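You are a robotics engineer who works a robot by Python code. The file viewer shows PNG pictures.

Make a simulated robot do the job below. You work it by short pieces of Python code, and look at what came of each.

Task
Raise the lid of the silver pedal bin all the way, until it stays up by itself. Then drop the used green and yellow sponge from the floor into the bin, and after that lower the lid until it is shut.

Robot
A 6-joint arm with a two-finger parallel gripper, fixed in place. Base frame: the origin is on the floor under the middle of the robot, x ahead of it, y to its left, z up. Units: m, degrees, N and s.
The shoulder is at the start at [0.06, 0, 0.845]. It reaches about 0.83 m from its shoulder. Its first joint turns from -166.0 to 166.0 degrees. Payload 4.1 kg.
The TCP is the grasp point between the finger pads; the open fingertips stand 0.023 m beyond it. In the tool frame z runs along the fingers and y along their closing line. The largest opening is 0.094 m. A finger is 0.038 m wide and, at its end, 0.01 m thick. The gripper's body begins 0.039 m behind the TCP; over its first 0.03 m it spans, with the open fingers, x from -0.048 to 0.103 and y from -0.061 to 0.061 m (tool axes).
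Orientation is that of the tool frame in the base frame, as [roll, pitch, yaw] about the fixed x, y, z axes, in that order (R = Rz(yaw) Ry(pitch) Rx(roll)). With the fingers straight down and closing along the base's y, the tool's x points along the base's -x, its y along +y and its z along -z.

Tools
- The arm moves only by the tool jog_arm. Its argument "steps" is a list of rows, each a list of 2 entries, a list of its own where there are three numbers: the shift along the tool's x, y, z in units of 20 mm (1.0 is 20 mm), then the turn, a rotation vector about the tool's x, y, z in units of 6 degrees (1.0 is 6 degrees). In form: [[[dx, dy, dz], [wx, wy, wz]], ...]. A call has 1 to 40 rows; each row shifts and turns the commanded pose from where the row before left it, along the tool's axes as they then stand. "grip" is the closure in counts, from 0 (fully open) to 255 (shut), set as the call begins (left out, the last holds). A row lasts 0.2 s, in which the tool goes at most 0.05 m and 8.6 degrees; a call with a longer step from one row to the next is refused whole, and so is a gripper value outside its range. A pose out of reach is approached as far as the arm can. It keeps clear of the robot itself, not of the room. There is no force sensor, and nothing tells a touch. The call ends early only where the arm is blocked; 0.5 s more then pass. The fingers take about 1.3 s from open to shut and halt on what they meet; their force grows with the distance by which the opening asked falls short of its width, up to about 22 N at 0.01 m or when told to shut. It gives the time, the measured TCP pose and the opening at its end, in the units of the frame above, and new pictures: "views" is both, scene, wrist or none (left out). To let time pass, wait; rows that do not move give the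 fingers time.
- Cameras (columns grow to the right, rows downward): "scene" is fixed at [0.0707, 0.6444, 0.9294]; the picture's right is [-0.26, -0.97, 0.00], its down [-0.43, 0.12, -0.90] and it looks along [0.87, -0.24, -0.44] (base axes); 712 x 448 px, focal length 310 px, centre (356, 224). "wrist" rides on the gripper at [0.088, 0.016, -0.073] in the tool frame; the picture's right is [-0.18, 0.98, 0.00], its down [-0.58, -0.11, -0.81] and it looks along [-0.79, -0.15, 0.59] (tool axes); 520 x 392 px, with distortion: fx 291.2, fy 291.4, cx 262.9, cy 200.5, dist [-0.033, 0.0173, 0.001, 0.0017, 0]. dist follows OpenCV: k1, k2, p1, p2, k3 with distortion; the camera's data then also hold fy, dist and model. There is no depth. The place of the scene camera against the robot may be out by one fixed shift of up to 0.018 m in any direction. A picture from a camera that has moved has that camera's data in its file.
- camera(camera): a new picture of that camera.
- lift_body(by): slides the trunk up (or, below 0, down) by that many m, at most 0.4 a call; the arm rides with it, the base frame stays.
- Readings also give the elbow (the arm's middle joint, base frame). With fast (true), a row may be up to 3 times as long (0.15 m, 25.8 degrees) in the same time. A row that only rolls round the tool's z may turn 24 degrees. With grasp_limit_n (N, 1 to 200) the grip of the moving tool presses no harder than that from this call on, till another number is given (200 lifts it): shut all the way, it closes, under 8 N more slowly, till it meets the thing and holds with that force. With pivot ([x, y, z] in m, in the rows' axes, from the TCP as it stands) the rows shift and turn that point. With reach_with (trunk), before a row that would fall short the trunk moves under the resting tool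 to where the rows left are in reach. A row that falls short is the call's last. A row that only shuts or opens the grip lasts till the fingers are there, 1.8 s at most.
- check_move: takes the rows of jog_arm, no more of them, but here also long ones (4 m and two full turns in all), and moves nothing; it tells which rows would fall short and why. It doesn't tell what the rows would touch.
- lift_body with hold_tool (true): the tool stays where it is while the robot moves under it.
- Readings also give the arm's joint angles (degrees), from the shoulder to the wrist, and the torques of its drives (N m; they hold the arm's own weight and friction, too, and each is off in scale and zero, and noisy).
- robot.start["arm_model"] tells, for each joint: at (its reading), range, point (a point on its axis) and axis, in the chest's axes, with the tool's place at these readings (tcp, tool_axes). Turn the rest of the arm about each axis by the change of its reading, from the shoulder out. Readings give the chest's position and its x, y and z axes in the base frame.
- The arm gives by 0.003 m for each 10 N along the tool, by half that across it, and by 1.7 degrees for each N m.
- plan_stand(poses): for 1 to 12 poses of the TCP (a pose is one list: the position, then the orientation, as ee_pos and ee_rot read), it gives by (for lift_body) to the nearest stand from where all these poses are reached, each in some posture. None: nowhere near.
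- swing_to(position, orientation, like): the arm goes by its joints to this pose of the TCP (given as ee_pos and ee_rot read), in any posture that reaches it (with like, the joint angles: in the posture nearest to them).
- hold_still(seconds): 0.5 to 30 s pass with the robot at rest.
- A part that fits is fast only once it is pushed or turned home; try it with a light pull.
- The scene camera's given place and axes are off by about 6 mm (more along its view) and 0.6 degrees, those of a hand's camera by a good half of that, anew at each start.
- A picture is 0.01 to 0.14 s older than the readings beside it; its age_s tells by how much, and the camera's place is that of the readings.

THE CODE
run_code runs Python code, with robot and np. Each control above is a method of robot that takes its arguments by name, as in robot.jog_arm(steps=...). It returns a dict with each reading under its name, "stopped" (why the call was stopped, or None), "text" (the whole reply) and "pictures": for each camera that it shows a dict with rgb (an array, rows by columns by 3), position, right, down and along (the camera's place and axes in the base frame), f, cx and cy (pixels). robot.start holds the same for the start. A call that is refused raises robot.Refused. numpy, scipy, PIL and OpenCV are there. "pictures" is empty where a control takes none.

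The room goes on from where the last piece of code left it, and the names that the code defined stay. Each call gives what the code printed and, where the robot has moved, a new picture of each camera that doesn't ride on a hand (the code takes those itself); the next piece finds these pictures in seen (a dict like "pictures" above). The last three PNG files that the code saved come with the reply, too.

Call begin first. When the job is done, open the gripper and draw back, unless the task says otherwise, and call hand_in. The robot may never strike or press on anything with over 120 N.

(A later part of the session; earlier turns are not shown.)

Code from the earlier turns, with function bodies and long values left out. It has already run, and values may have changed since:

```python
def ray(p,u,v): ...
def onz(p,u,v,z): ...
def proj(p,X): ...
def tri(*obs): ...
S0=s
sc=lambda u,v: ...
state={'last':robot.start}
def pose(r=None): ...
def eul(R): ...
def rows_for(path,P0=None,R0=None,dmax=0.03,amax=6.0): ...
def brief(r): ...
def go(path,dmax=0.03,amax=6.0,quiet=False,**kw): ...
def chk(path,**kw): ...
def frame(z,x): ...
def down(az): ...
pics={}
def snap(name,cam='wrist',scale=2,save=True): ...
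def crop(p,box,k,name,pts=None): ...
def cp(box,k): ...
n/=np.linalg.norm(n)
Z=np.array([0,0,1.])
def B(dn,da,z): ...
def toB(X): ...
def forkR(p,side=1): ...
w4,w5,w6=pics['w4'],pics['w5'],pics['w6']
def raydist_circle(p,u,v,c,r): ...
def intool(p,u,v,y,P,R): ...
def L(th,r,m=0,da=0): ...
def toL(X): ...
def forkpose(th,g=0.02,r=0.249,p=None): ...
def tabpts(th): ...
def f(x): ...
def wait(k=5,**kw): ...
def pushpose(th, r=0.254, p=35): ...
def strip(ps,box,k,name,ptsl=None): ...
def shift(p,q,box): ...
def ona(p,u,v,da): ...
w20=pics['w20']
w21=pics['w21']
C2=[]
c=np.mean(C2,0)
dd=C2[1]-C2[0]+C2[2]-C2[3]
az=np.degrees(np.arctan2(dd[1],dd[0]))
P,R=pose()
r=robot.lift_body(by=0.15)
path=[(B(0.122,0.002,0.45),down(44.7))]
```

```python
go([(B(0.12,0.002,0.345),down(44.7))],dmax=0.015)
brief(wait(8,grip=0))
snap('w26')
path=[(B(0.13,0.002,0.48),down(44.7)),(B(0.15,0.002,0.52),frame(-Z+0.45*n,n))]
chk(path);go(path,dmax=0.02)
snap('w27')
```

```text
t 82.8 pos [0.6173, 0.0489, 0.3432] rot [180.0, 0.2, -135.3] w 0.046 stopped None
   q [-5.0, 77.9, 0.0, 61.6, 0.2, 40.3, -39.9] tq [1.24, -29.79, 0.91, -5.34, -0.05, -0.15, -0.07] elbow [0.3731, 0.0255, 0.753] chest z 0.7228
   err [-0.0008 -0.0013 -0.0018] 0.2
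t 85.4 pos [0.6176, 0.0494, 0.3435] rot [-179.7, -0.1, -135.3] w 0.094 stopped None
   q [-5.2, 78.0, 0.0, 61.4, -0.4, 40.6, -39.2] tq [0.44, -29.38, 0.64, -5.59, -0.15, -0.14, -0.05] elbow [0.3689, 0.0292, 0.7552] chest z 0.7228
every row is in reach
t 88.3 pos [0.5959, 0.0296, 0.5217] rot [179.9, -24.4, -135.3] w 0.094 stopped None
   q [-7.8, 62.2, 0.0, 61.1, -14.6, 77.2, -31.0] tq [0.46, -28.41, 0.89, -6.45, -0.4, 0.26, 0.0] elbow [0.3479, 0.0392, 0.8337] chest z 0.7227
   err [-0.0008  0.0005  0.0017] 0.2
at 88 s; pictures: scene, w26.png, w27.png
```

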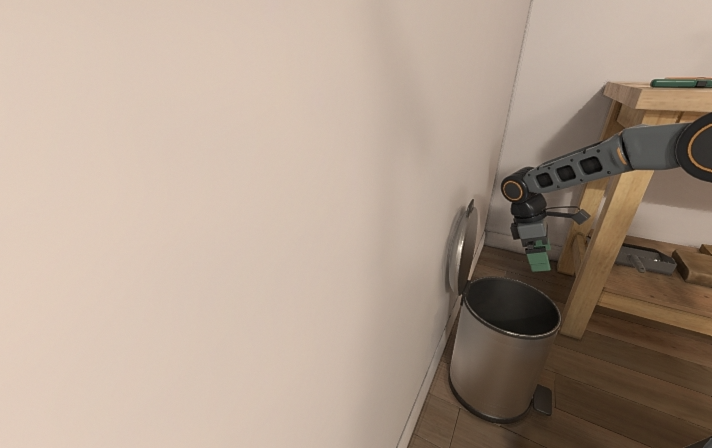

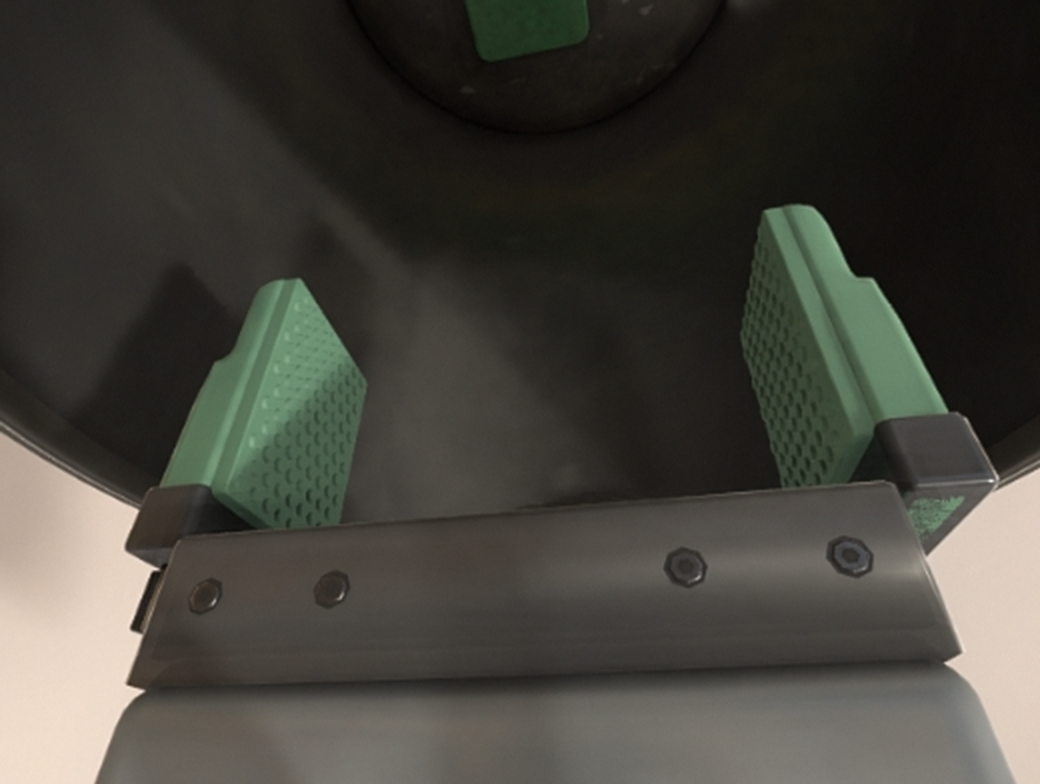

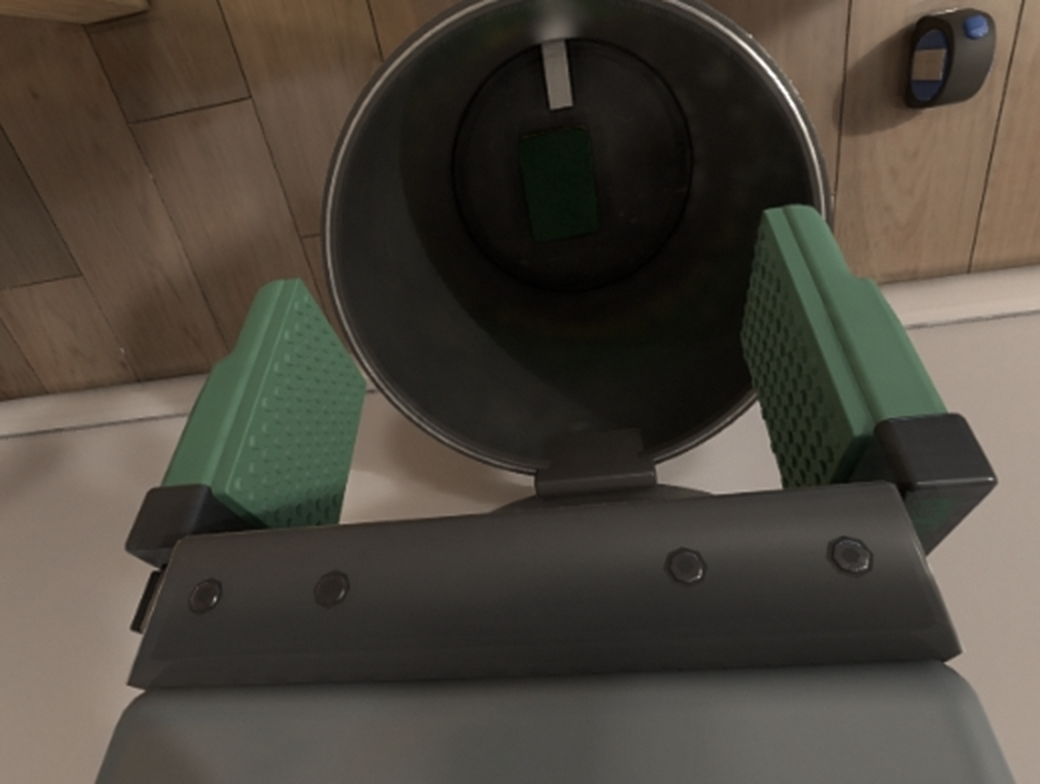

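```python
T=L(95.8,0.264,0)
g=0.026
Rg=forkR(54,-1)
Pg=T-0.010*Rg[:,2]-(g/2-0.004)*Rg[:,1]
print(toB(T),toB(Pg),'outer tip',toB(Pg+0.023*Rg[:,2]+(g/2+0.01)*Rg[:,1]),'body',toB(Pg-0.039*Rg[:,2]+0.061*Rg[:,1]))
path=[(B(0.18,0.0,0.60),down(44.7)),(B(0.16,0,0.66),forkR(60,-1)),(Pg-0.08*Rg[:,2],Rg),(Pg-0.035*Rg[:,2],Rg)]
chk(path+[(Pg,Rg)])
go(path,dmax=0.02,grip=183,grasp_limit_n=200)
snap('w28',save=False);crop(pics['w28'],(120,0,460,260),3,'c1',np.array([L(95.8,0.264,0,da) for da in np.linspace(-.03,.042,12)]))
crop(robot.camera(camera='scene')['pictures']['scene'],(430,150,550,300),6,'c3')
```

```text
[-0.0297 -0.      0.6126] [-0.0165 -0.      0.6154] outer tip [-0.0486  0.      0.6104] body [-0.0429  0.      0.6829]
every row is in reach
t 94.9 pos [0.7005, 0.133, 0.6438] rot [143.8, -0.2, 134.8] w 0.0265 stopped None
   q [-5.9, 47.2, 0.0, 70.1, 36.3, 38.9, 27.2] tq [1.59, -28.63, 0.66, -7.32, 0.36, -0.39, -0.01] elbow [0.314, 0.0248, 0.9095] chest z 0.7228
   err [ 0.0014 -0.0002  0.    ] 0.31
at 95 s; pictures: scene, c1.png, c3.png
```

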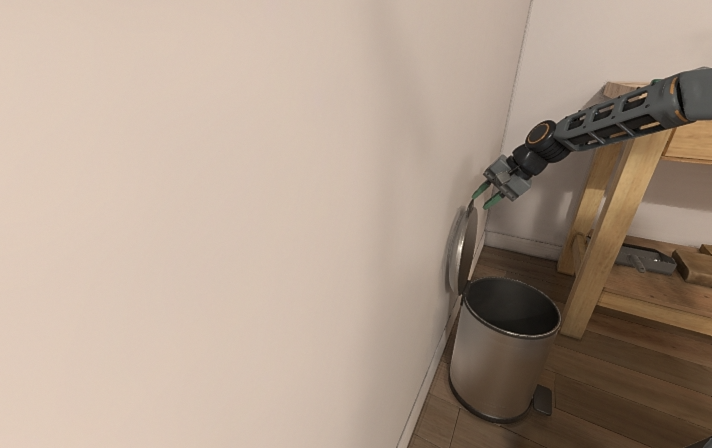

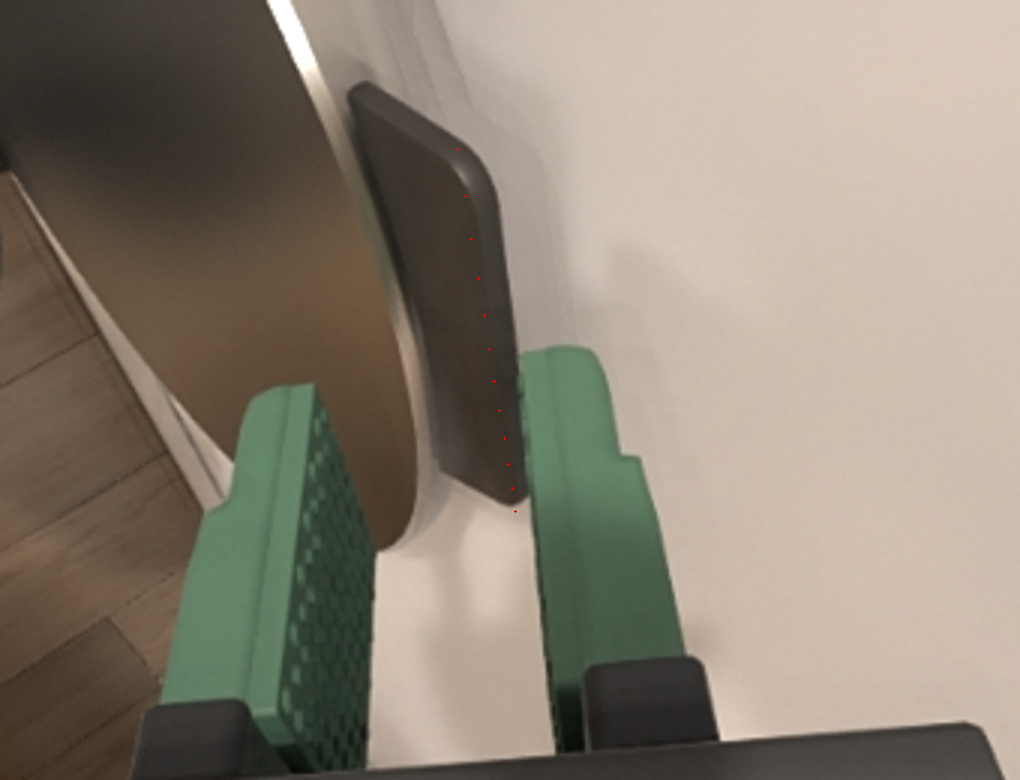

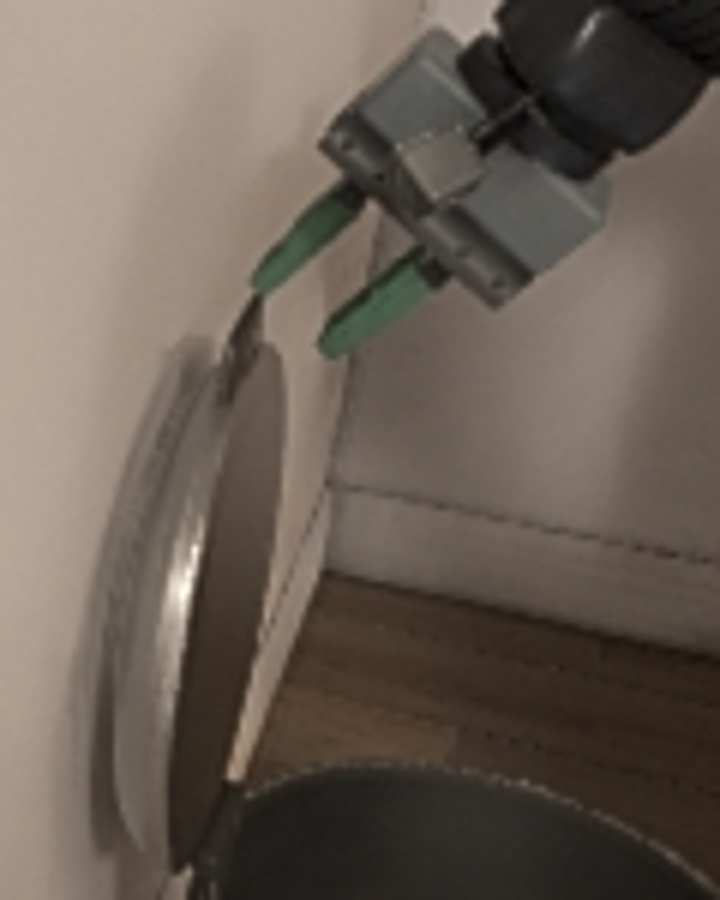

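```python
Pg2=Pg+0.0025*Rg[:,1]
go([(Pg2-0.03*Rg[:,2],Rg),(Pg2-0.015*Rg[:,2],Rg)],dmax=0.003)
print(Rg.T@(pose()[0]-Pg2))
snap('w29',save=False);crop(pics['w29'],(120,0,460,260),3,'c1',np.array([L(95.8,0.264,0,da) for da in np.linspace(-.03,.042,12)]))
crop(robot.camera(camera='scene')['pictures']['scene'],(430,150,550,300),6,'c3')
```

```text
t 96.6 pos [0.7075, 0.1428, 0.6304] rot [143.8, -0.1, 134.8] w 0.0265 stopped None
   q [-6.8, 50.3, 0.0, 67.1, 36.0, 38.4, 28.2] tq [1.1, -29.01, 0.93, -7.43, 0.32, -0.4, -0.03] elbow [0.3235, 0.035, 0.8928] chest z 0.7228
   err [-0.0014 -0.      0.0013] 0.26
[ 0.001  -0.     -0.0167]
at 97 s; pictures: scene, c1.png, c3.png
```

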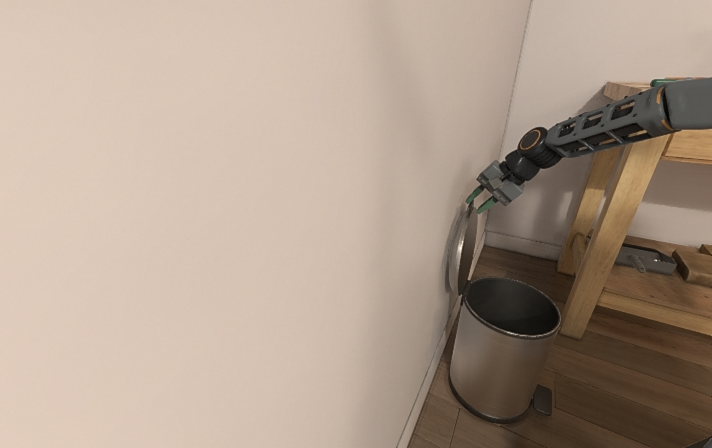

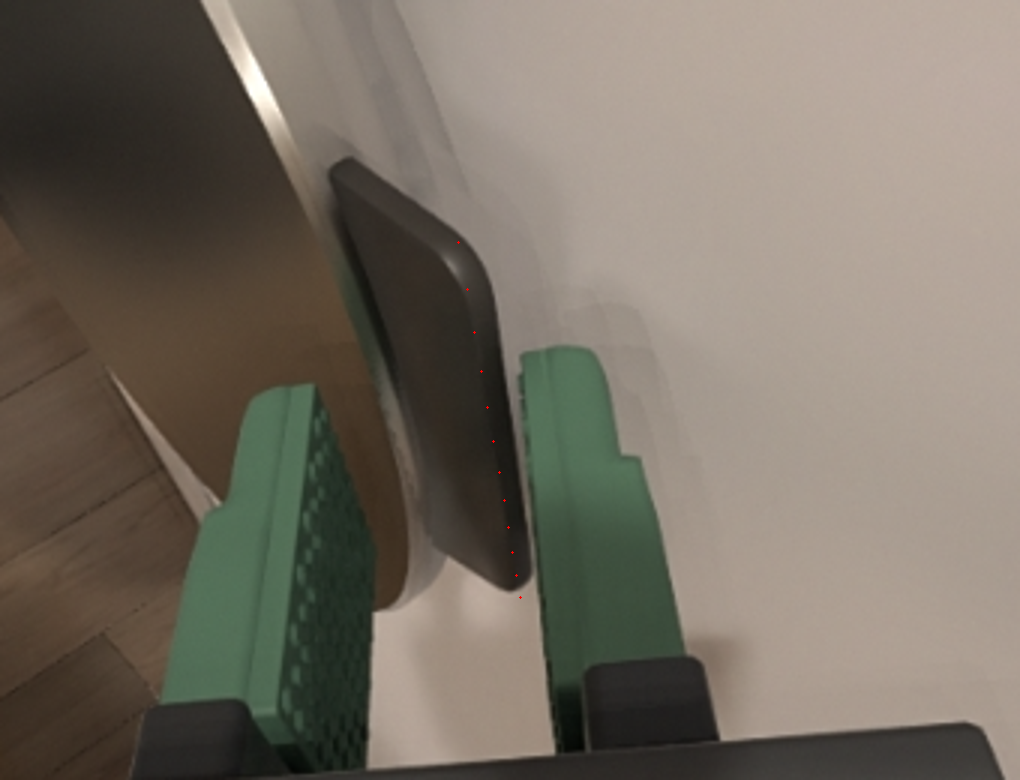

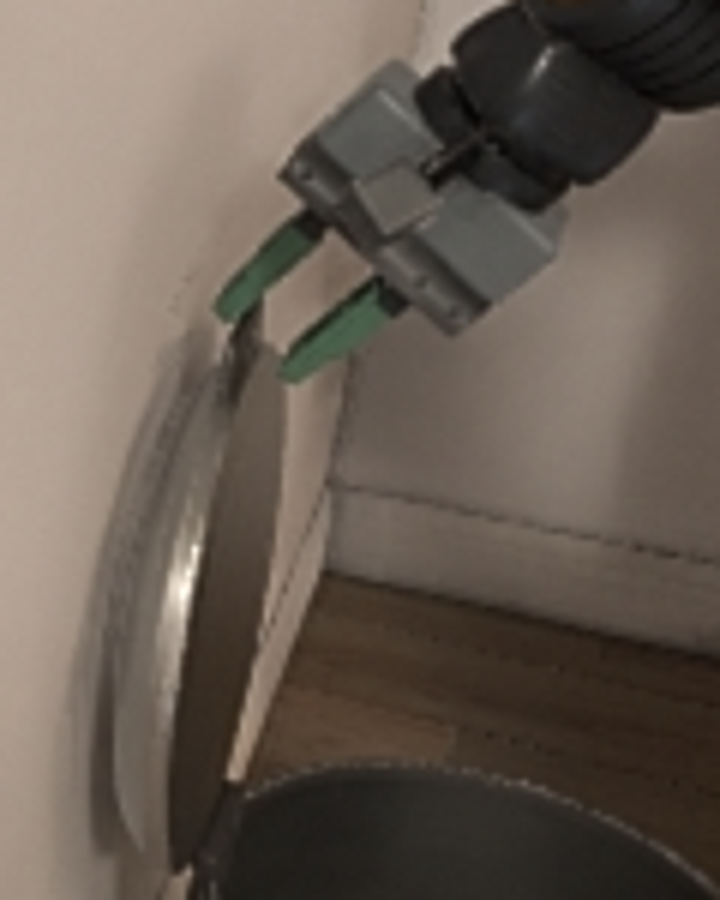

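```python
go([(Pg2-0.001*Rg[:,2],Rg)],dmax=0.002)
print(Rg.T@(pose()[0]-Pg2))
P,R=pose();print('lower tip in lid terms',toL(P+0.021*R[:,2]-0.0132*R[:,1]),'outer tip',toB(P+0.023*R[:,2]+0.0232*R[:,1]))
snap('w30',save=False);crop(pics['w30'],(120,0,460,260),3,'c1',np.array([L(95.8,0.264,0,da) for da in np.linspace(-.03,.042,12)]))
crop(robot.camera(camera='scene')['pictures']['scene'],(430,150,550,300),6,'c3')
```

```text
t 98.5 pos [0.7166, 0.1473, 0.6152] rot [144.3, 0.0, 134.4] w 0.0271 stopped None
   q [-7.5, 53.2, 0.0, 64.1, 34.4, 38.0, 30.3] tq [0.49, -30.25, 0.71, -7.56, 0.43, -0.39, 0.01] elbow [0.3289, 0.036, 0.882] chest z 0.7228
   err [ 0.0018 -0.0013 -0.0025] 0.41
[-0.0022 -0.0012  0.0013]
lower tip in lid terms [94.0115  0.241   0.0022] outer tip [-0.0506  0.0024  0.6101]
at 99 s; pictures: scene, c1.png, c3.png
```

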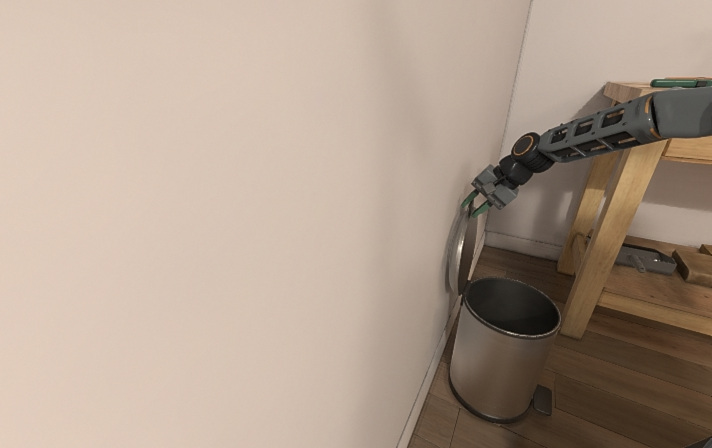

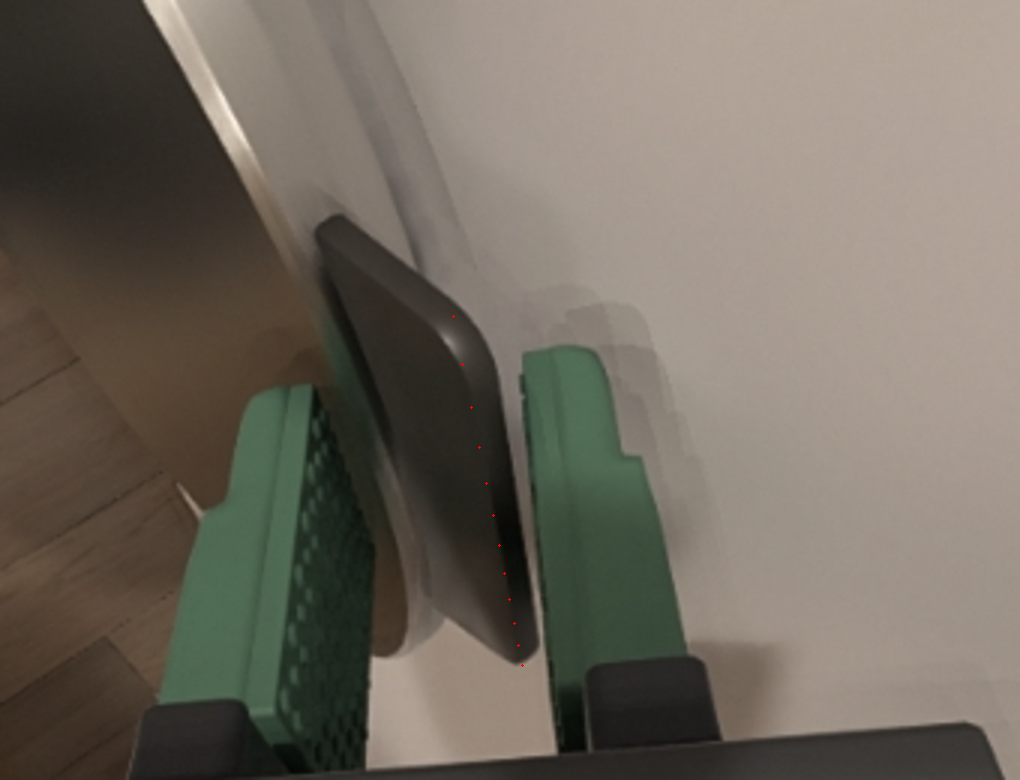

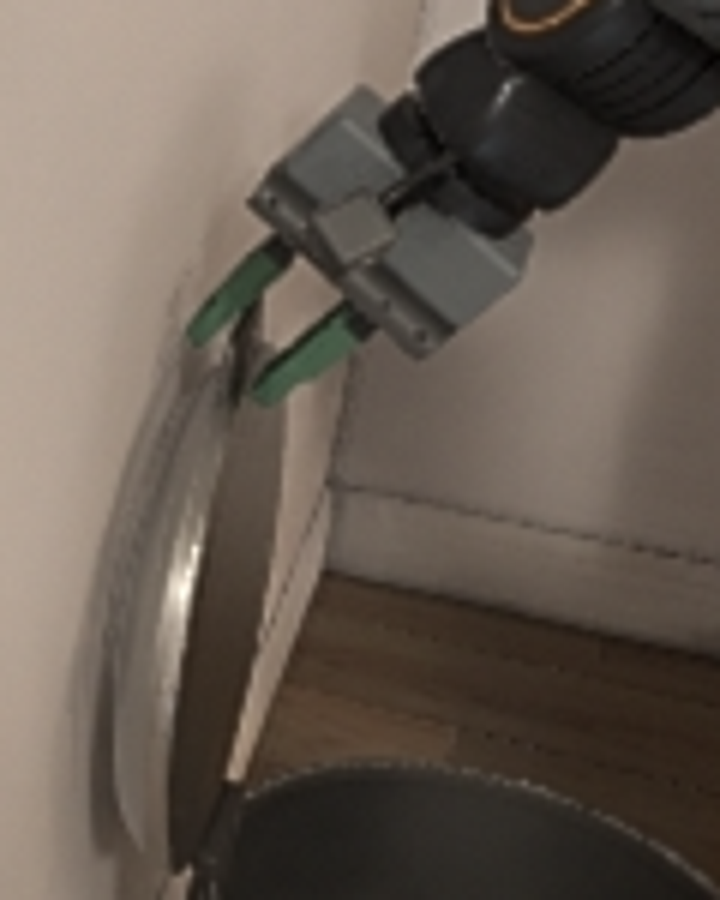

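```python
path=[forkpose(th,g=0.027,r=r_,p=p_) for th,r_,p_ in zip(np.linspace(93.3,86,12),np.linspace(0.2425,0.246,12),np.linspace(54.5,64,12))]
chk(path)
go(path,dmax=0.01)
snap('w31',save=False);crop(pics['w31'],(120,0,460,260),3,'c1',tabpts(88))
crop(robot.camera(camera='scene')['pictures']['scene'],(430,150,550,300),6,'c3')
```

```text
every row is in reach
t 101.3 pos [0.6936, 0.1296, 0.6229] rot [153.9, 0.0, 134.8] w 0.0266 stopped None
   q [-7.4, 50.5, 0.0, 65.2, 22.0, 45.2, 39.7] tq [0.79, -27.76, 1.19, -7.72, 0.04, -0.27, 0.01] elbow [0.3225, 0.0337, 0.8949] chest z 0.7228
   err [-0.0008  0.0011  0.0027] 0.16
at 101 s; pictures: scene, c1.png, c3.png
```

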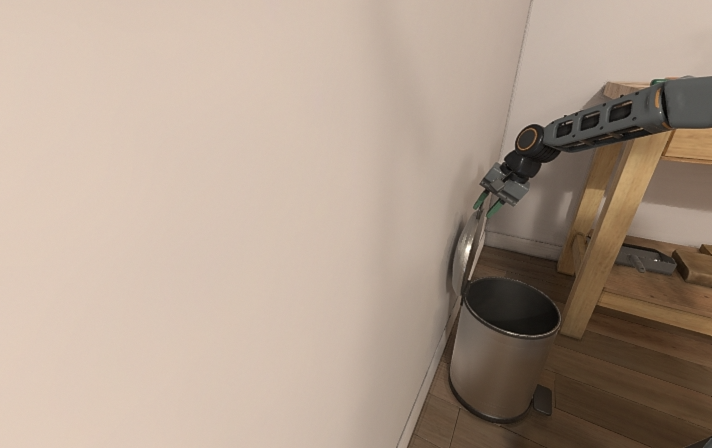

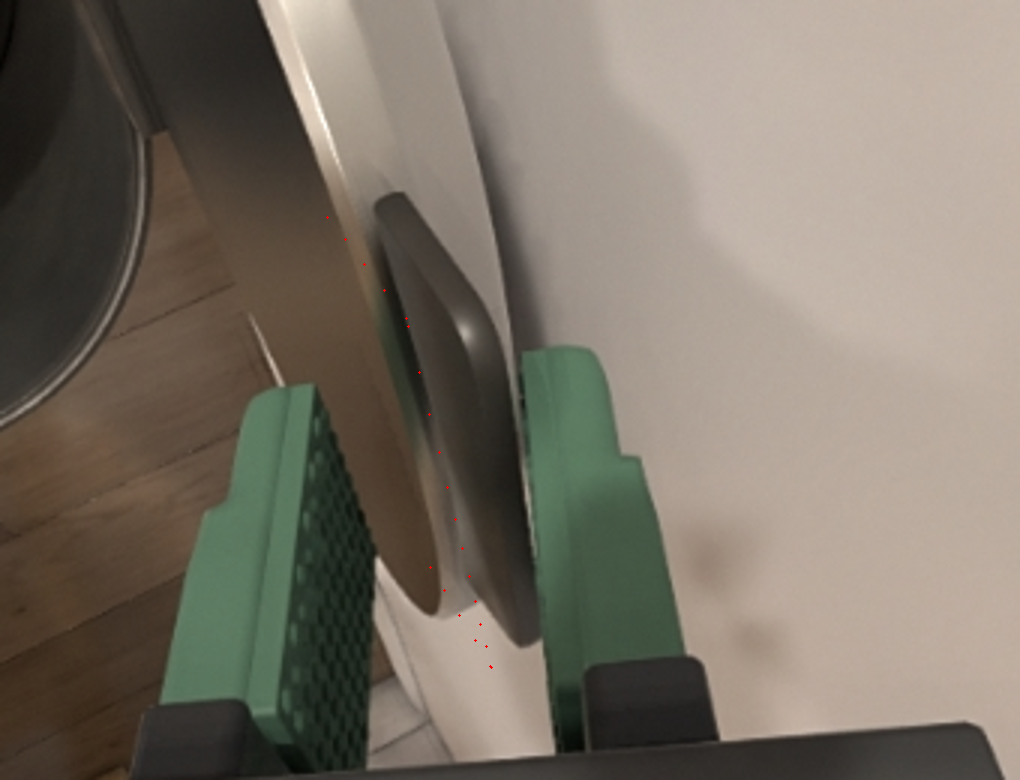

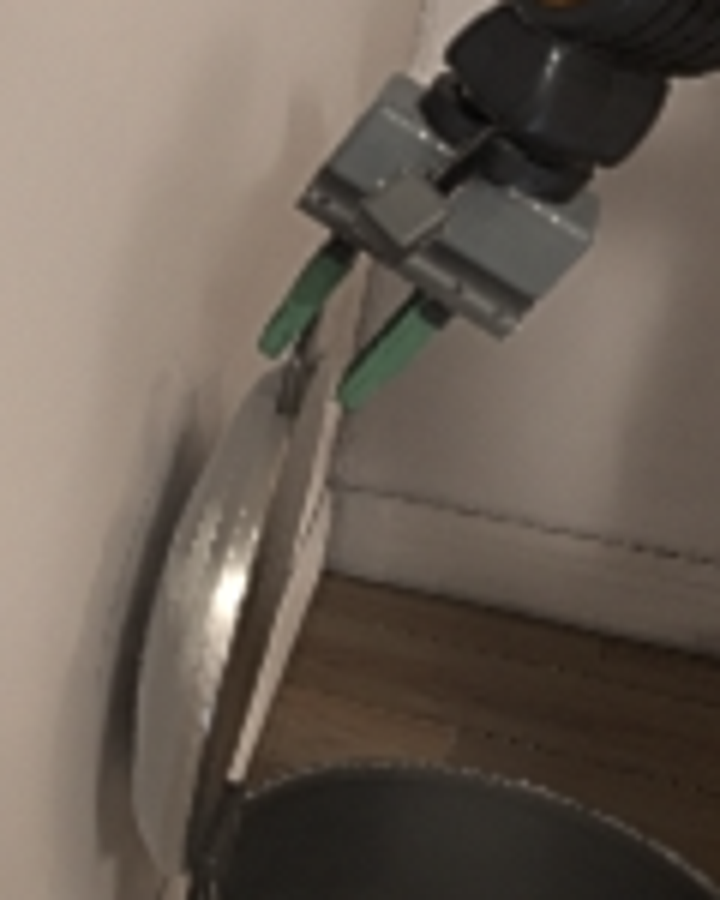

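```python
brief(wait(4,grip=208))
path=[forkpose(th,g=0.017,r=0.250,p=0.735*th) for th in np.arange(86,69.9,-1)]
chk(path+[forkpose(th,g=0.017,r=0.249,p=0.735*th) for th in np.arange(65,-1,-5)],dmax=0.05,amax=10)
go(path,dmax=0.01)
snap('w32',save=False);crop(pics['w32'],(120,0,460,260),3,'c1',tabpts(70))
```

```text
t 102.7 pos [0.6937, 0.1298, 0.6227] rot [153.9, 0.0, 134.8] w 0.0176 stopped None
   q [-7.4, 50.5, 0.0, 65.1, 22.0, 45.2, 39.7] tq [1.02, -28.13, 0.61, -7.3, 0.2, -0.32, 0.0] elbow [0.3225, 0.0337, 0.8949] chest z 0.7228
every row is in reach
t 106.6 pos [0.6399, 0.0754, 0.6049] rot [141.6, 0.2, 134.6] w 0.0176 stopped None
   q [0.2, 39.6, 0.0, 92.3, 56.4, 31.5, -0.1] tq [0.92, -24.89, 1.26, -7.42, 0.2, -0.04, 0.04] elbow [0.2871, -0.0006, 0.9401] chest z 0.7228
   err [ 0.0008  0.0016 -0.0019] 0.26
at 107 s; pictures: scene, c1.png
```

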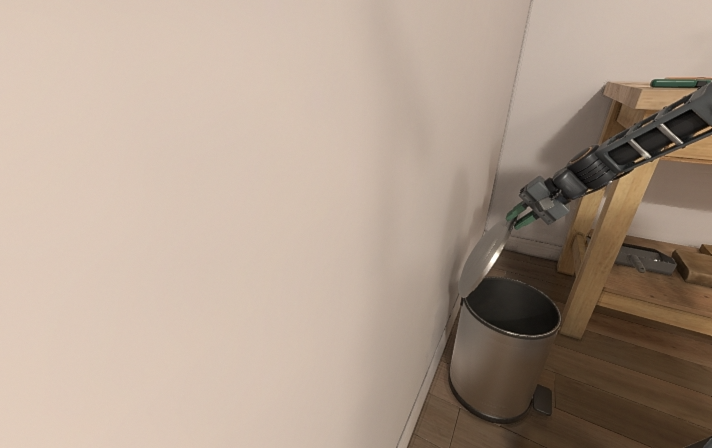

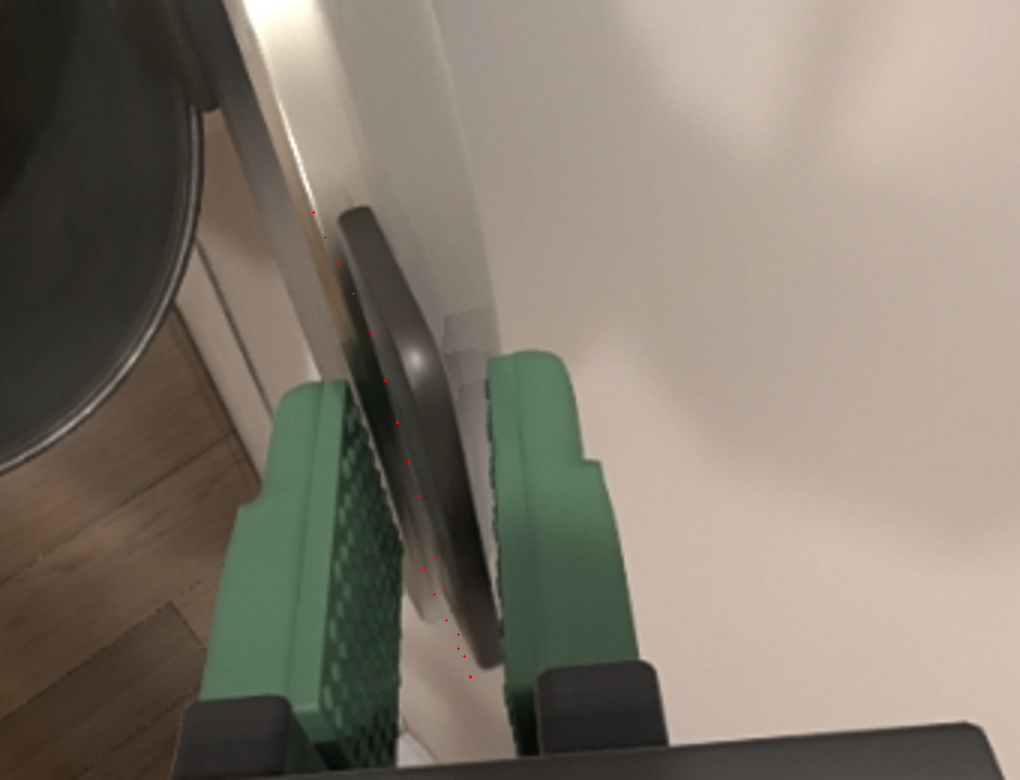

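```python
go([forkpose(th,g=0.017,r=0.251,p=0.735*th) for th in np.arange(68,44.9,-1.533)],dmax=0.012)
snap('w33',save=False);crop(pics['w33'],(120,0,460,260),3,'c1',tabpts(45))
go([forkpose(th,g=0.017,r=0.2505,p=0.735*th) for th in np.arange(43.5,14.9,-1.5)],dmax=0.012)
snap('w34',save=False);crop(pics['w34'],(120,0,460,260),3,'c2',tabpts(15))
```

```text
t 110.3 pos [0.57, 0.003, 0.5455] rot [122.7, 0.0, 134.6] w 0.018 stopped None
   q [14.2, 42.4, 0.0, 112.1, 102.5, 47.6, -59.9] tq [0.62, -22.66, 1.01, -5.42, 0.23, 0.6, 0.03] elbow [0.2879, -0.0609, 0.932] chest z 0.7228
   err [ 0.001  -0.0015 -0.0009] 0.39
t 114.7 pos [0.5167, -0.0452, 0.4284] rot [101.2, 0.0, 134.9] w 0.0181 stopped None
   q [26.6, 70.3, 0.0, 104.4, 107.5, 77.2, -84.9] tq [0.2, -24.75, 0.7, -1.45, 0.0, 0.99, -0.02] elbow [0.3361, -0.1371, 0.7958] chest z 0.7227
   err [-0.002   0.0001  0.0007] 0.28
at 115 s; pictures: scene, c1.png, c2.png
```

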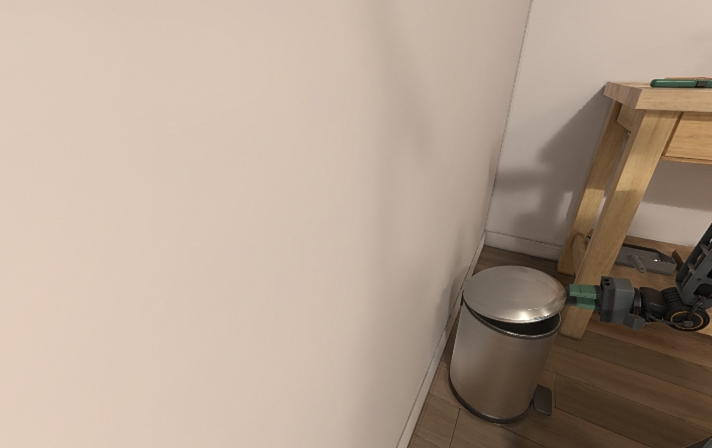

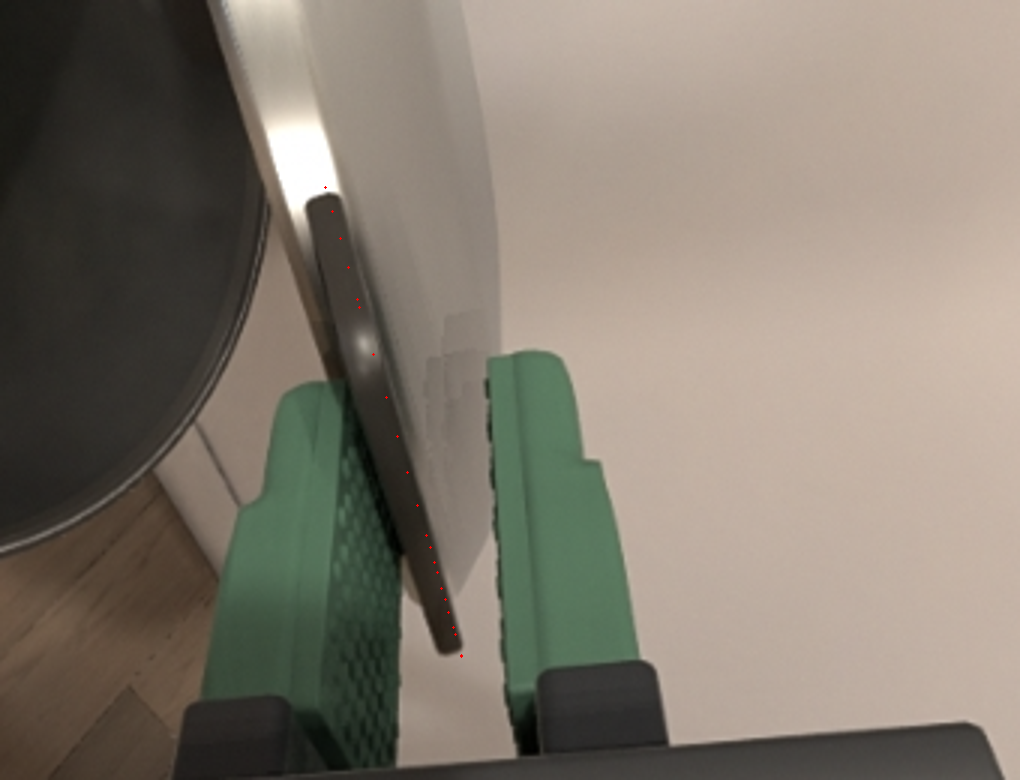

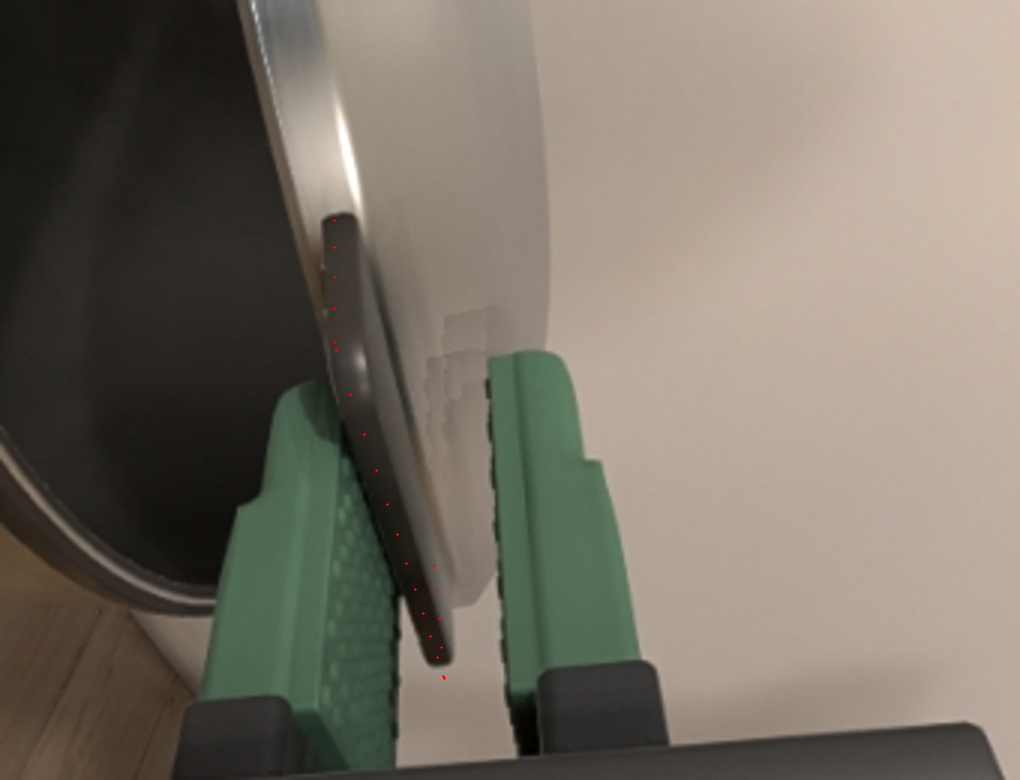

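```python
path=[forkpose(th,g=0.018,r=0.2505,p=0.735*th) for th in list(np.arange(14,3.9,-1))+list(np.arange(3.5,-0.1,-0.5))]+[(B(0.2685,0,0.3535),forkR(0,-1))]
go(path,dmax=0.003)
wait(5)
snap('w35')
go([(B(0.315,0,0.3535),forkR(0,-1))],dmax=0.006)
go([(B(0.315,0,0.335),forkR(0,-1))],dmax=0.01,grip=0);wait(4)
snap('w36',save=False)
strip([w6,pics['w36']],(200,0,380,200),4,'c1',tabpts(0))
```

```text
t 121.6 pos [0.5114, -0.0523, 0.3535] rot [90.0, 0.2, 134.8] w 0.0177 stopped None
   q [28.5, 89.9, 0.0, 86.3, 106.8, 88.9, -86.5] tq [1.08, -24.15, 0.76, -1.08, -0.02, 0.76, -0.06] elbow [0.3348, -0.1522, 0.6914] chest z 0.7228
   err [0.0003 0.0005 0.    ] 0.24
t 125.0 pos [0.4759, -0.0874, 0.3529] rot [89.9, -0.1, 134.2] w 0.0177 stopped None
   q [36.2, 89.8, 0.0, 88.6, 99.5, 89.8, -88.2] tq [0.86, -22.68, 0.91, -1.03, -0.15, 0.74, -0.08] elbow [0.3121, -0.1848, 0.687] chest z 0.7228
   err [-0.0021 -0.0019 -0.0006] 0.5
t 126.3 pos [0.4775, -0.0849, 0.3333] rot [89.8, -0.2, 134.8] w 0.0938 stopped None
   q [35.7, 93.4, 0.0, 84.2, 99.5, 89.8, -87.5] tq [1.07, -24.3, 0.75, -1.41, -0.06, 0.75, 0.02] elbow [0.3102, -0.1799, 0.6688] chest z 0.7228
   err [-0.0005  0.0006 -0.0017] 0.31
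at 127 s; pictures: scene, w35.png, c1.png
```

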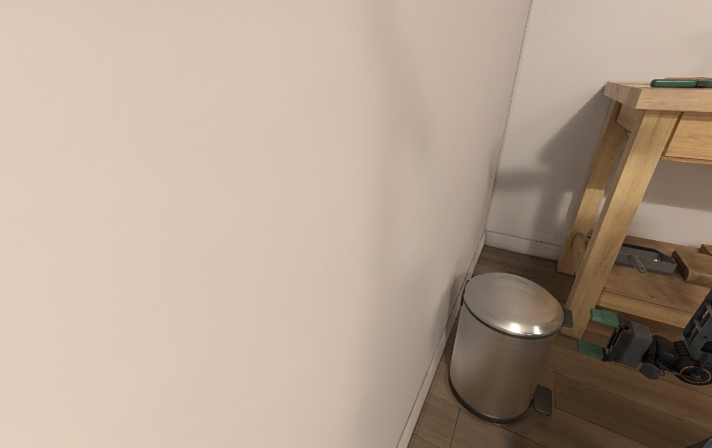

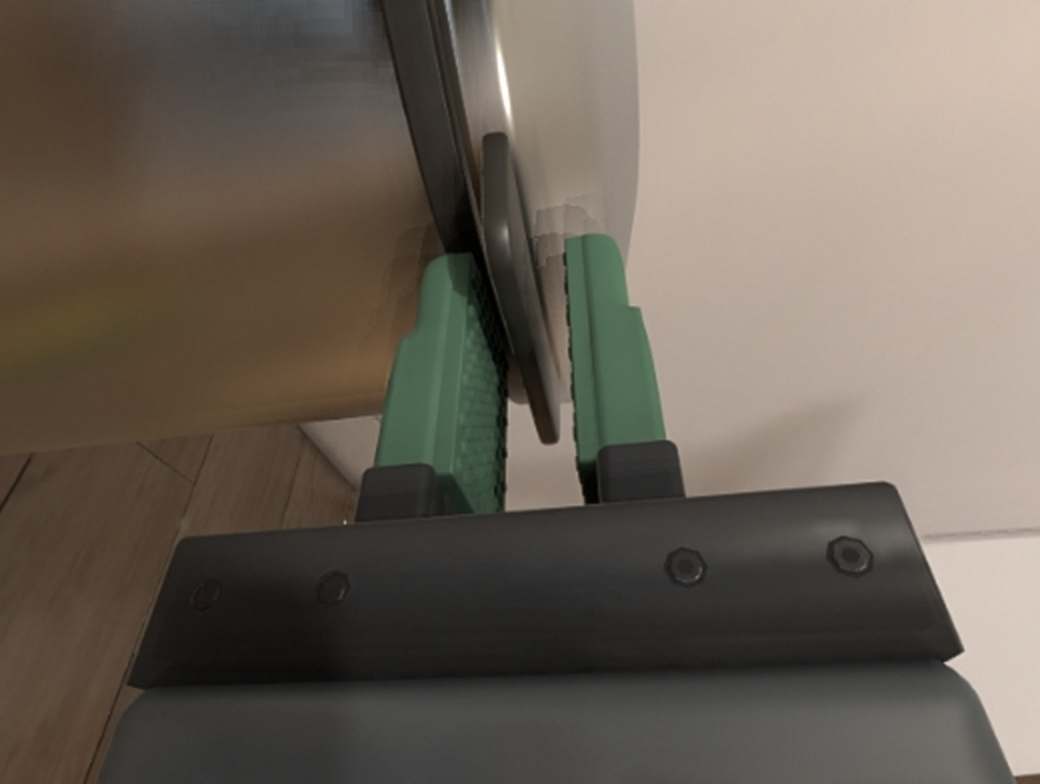

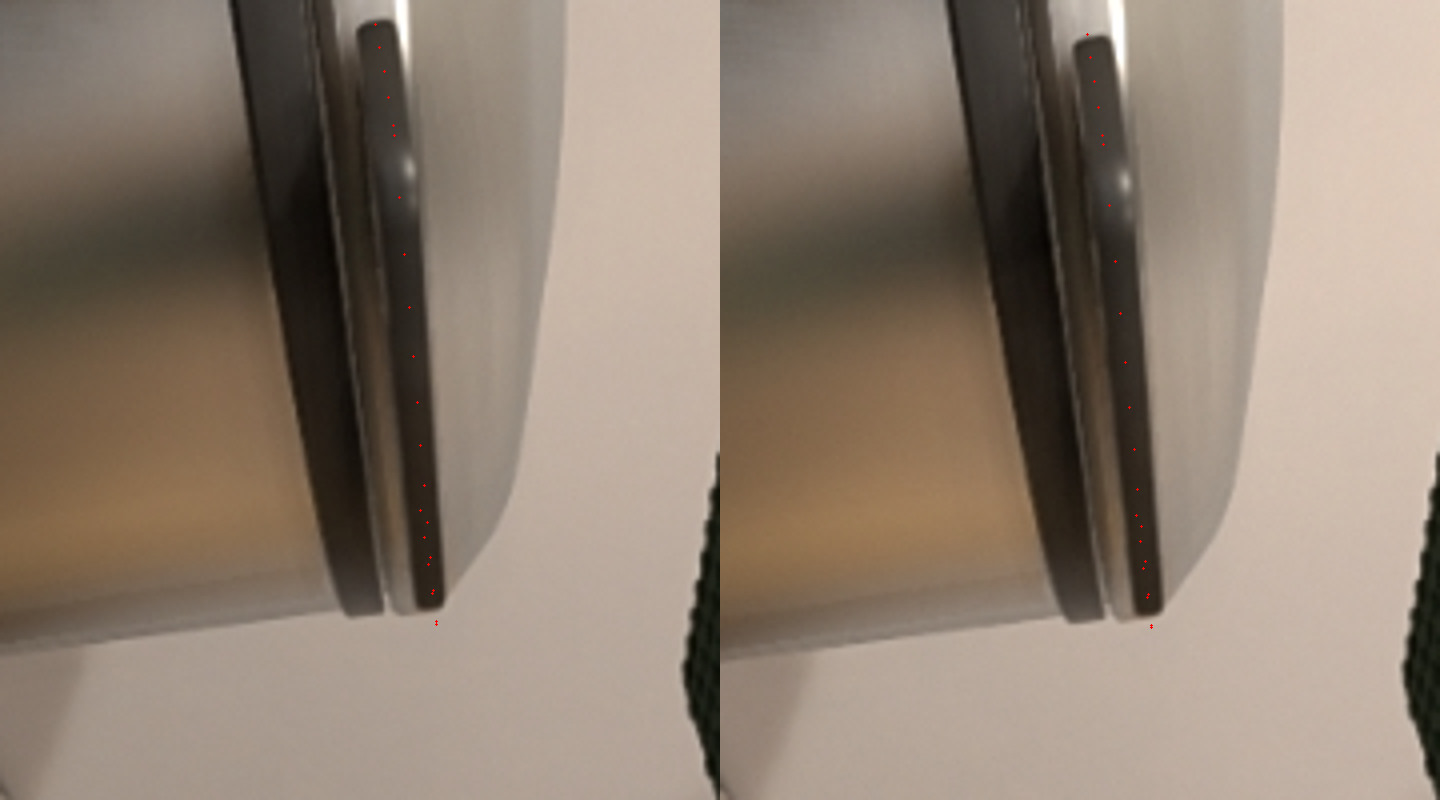

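```python
path=[(B(0.36,0,0.40),forkR(15,-1)),(B(0.36,-0.02,0.55),forkR(60,-1)),(np.array([0.40,0.0,0.62]),down(10))]
chk(path);go(path)
r=robot.lift_body(by=0.12);state['last']=r;brief(r)
snap('w37')
sE=snap('sE','scene',save=False)
strip([S0,sE],(430,220,712,448),3,'c1')
print('lid',shift(S0,sE,(460,270,575,342)),'base',shift(S0,sE,(450,380,556,426)))
```

```text
every row is in reach
t 132.1 pos [0.4005, -0.0009, 0.6205] rot [-179.9, -0.1, -170.1] w 0.0938 stopped None
   q [0.0, 10.1, 0.0, 128.1, -0.1, 41.9, -9.8] tq [1.08, -12.75, 1.14, -5.97, -0.05, -0.09, -0.01] elbow [0.1514, -0.0006, 1.0232] chest z 0.7227
   err [ 0.0005 -0.0009  0.0005] 0.17
t 134.1 pos [0.4022, -0.0006, 0.742] rot [-179.9, -0.1, -170.1] w 0.0938 stopped None
   q [-0.1, 10.0, 0.0, 128.1, -0.2, 42.0, -9.7] tq [1.0, -14.17, 0.97, -6.18, -0.15, -0.02, -0.06] elbow [0.1504, -0.0014, 1.1457] chest z 0.8428
lid [0.01 0.02] base [-0.14 -0.15]
at 134 s; pictures: scene, w37.png, c1.png
```

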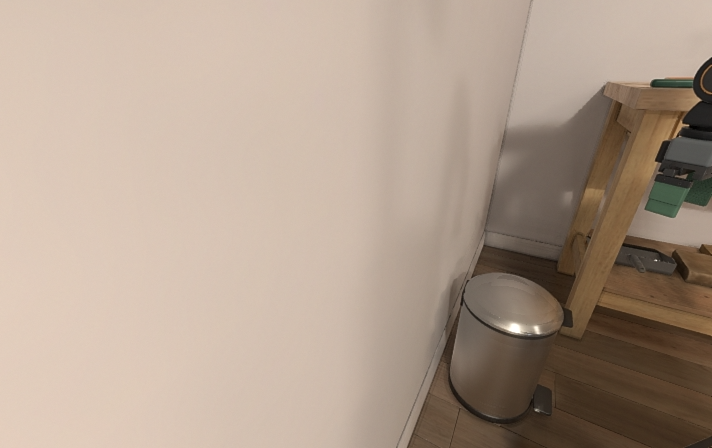

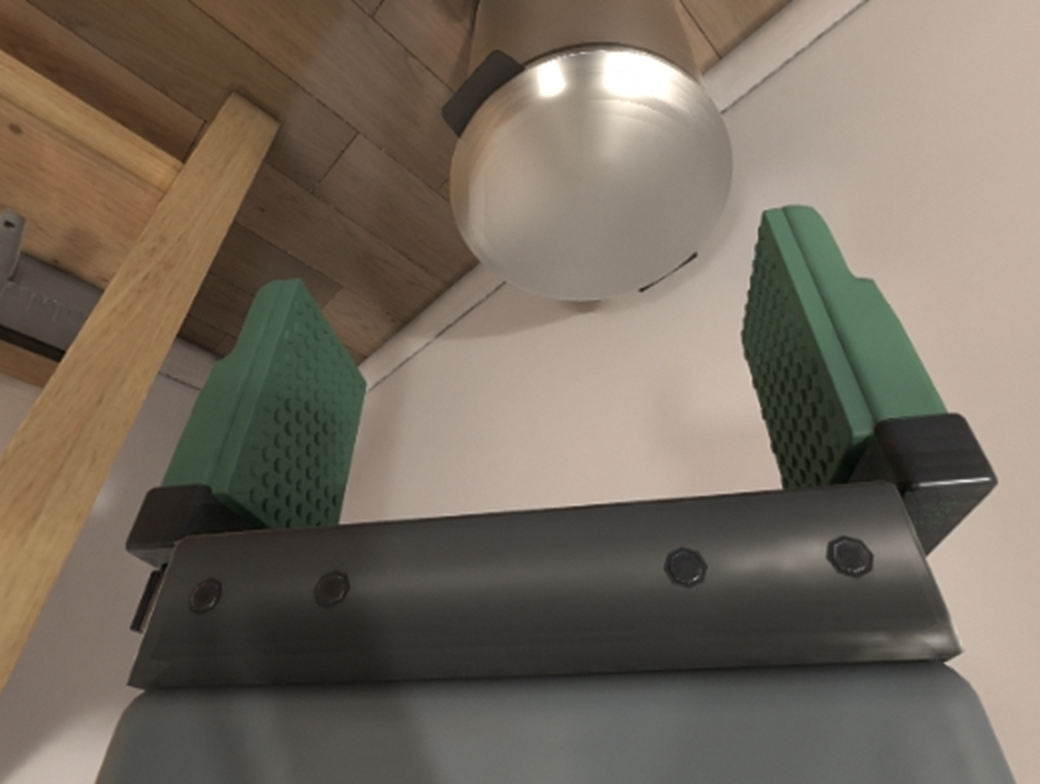

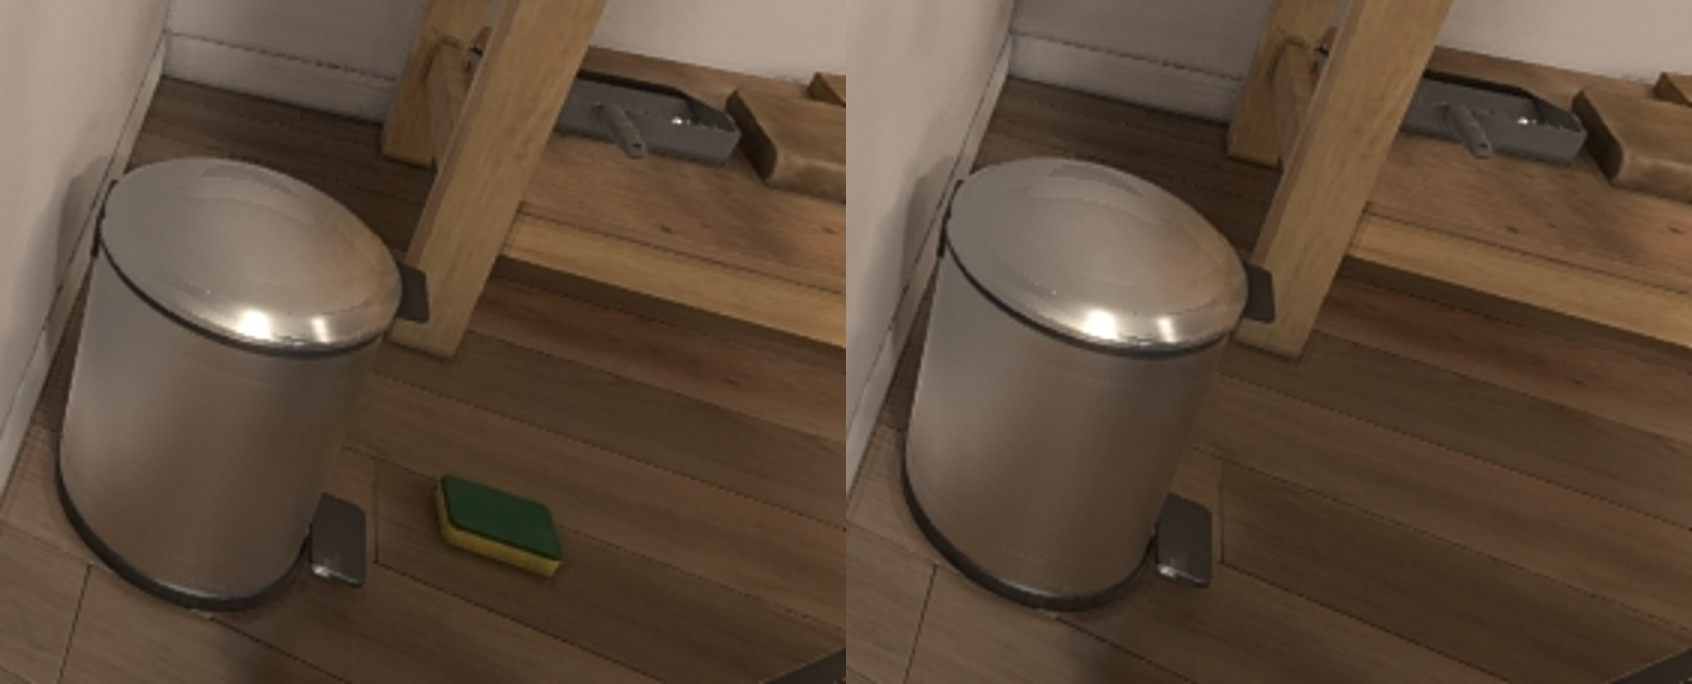

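Request:
hand_in()

```text
Handed in.
```

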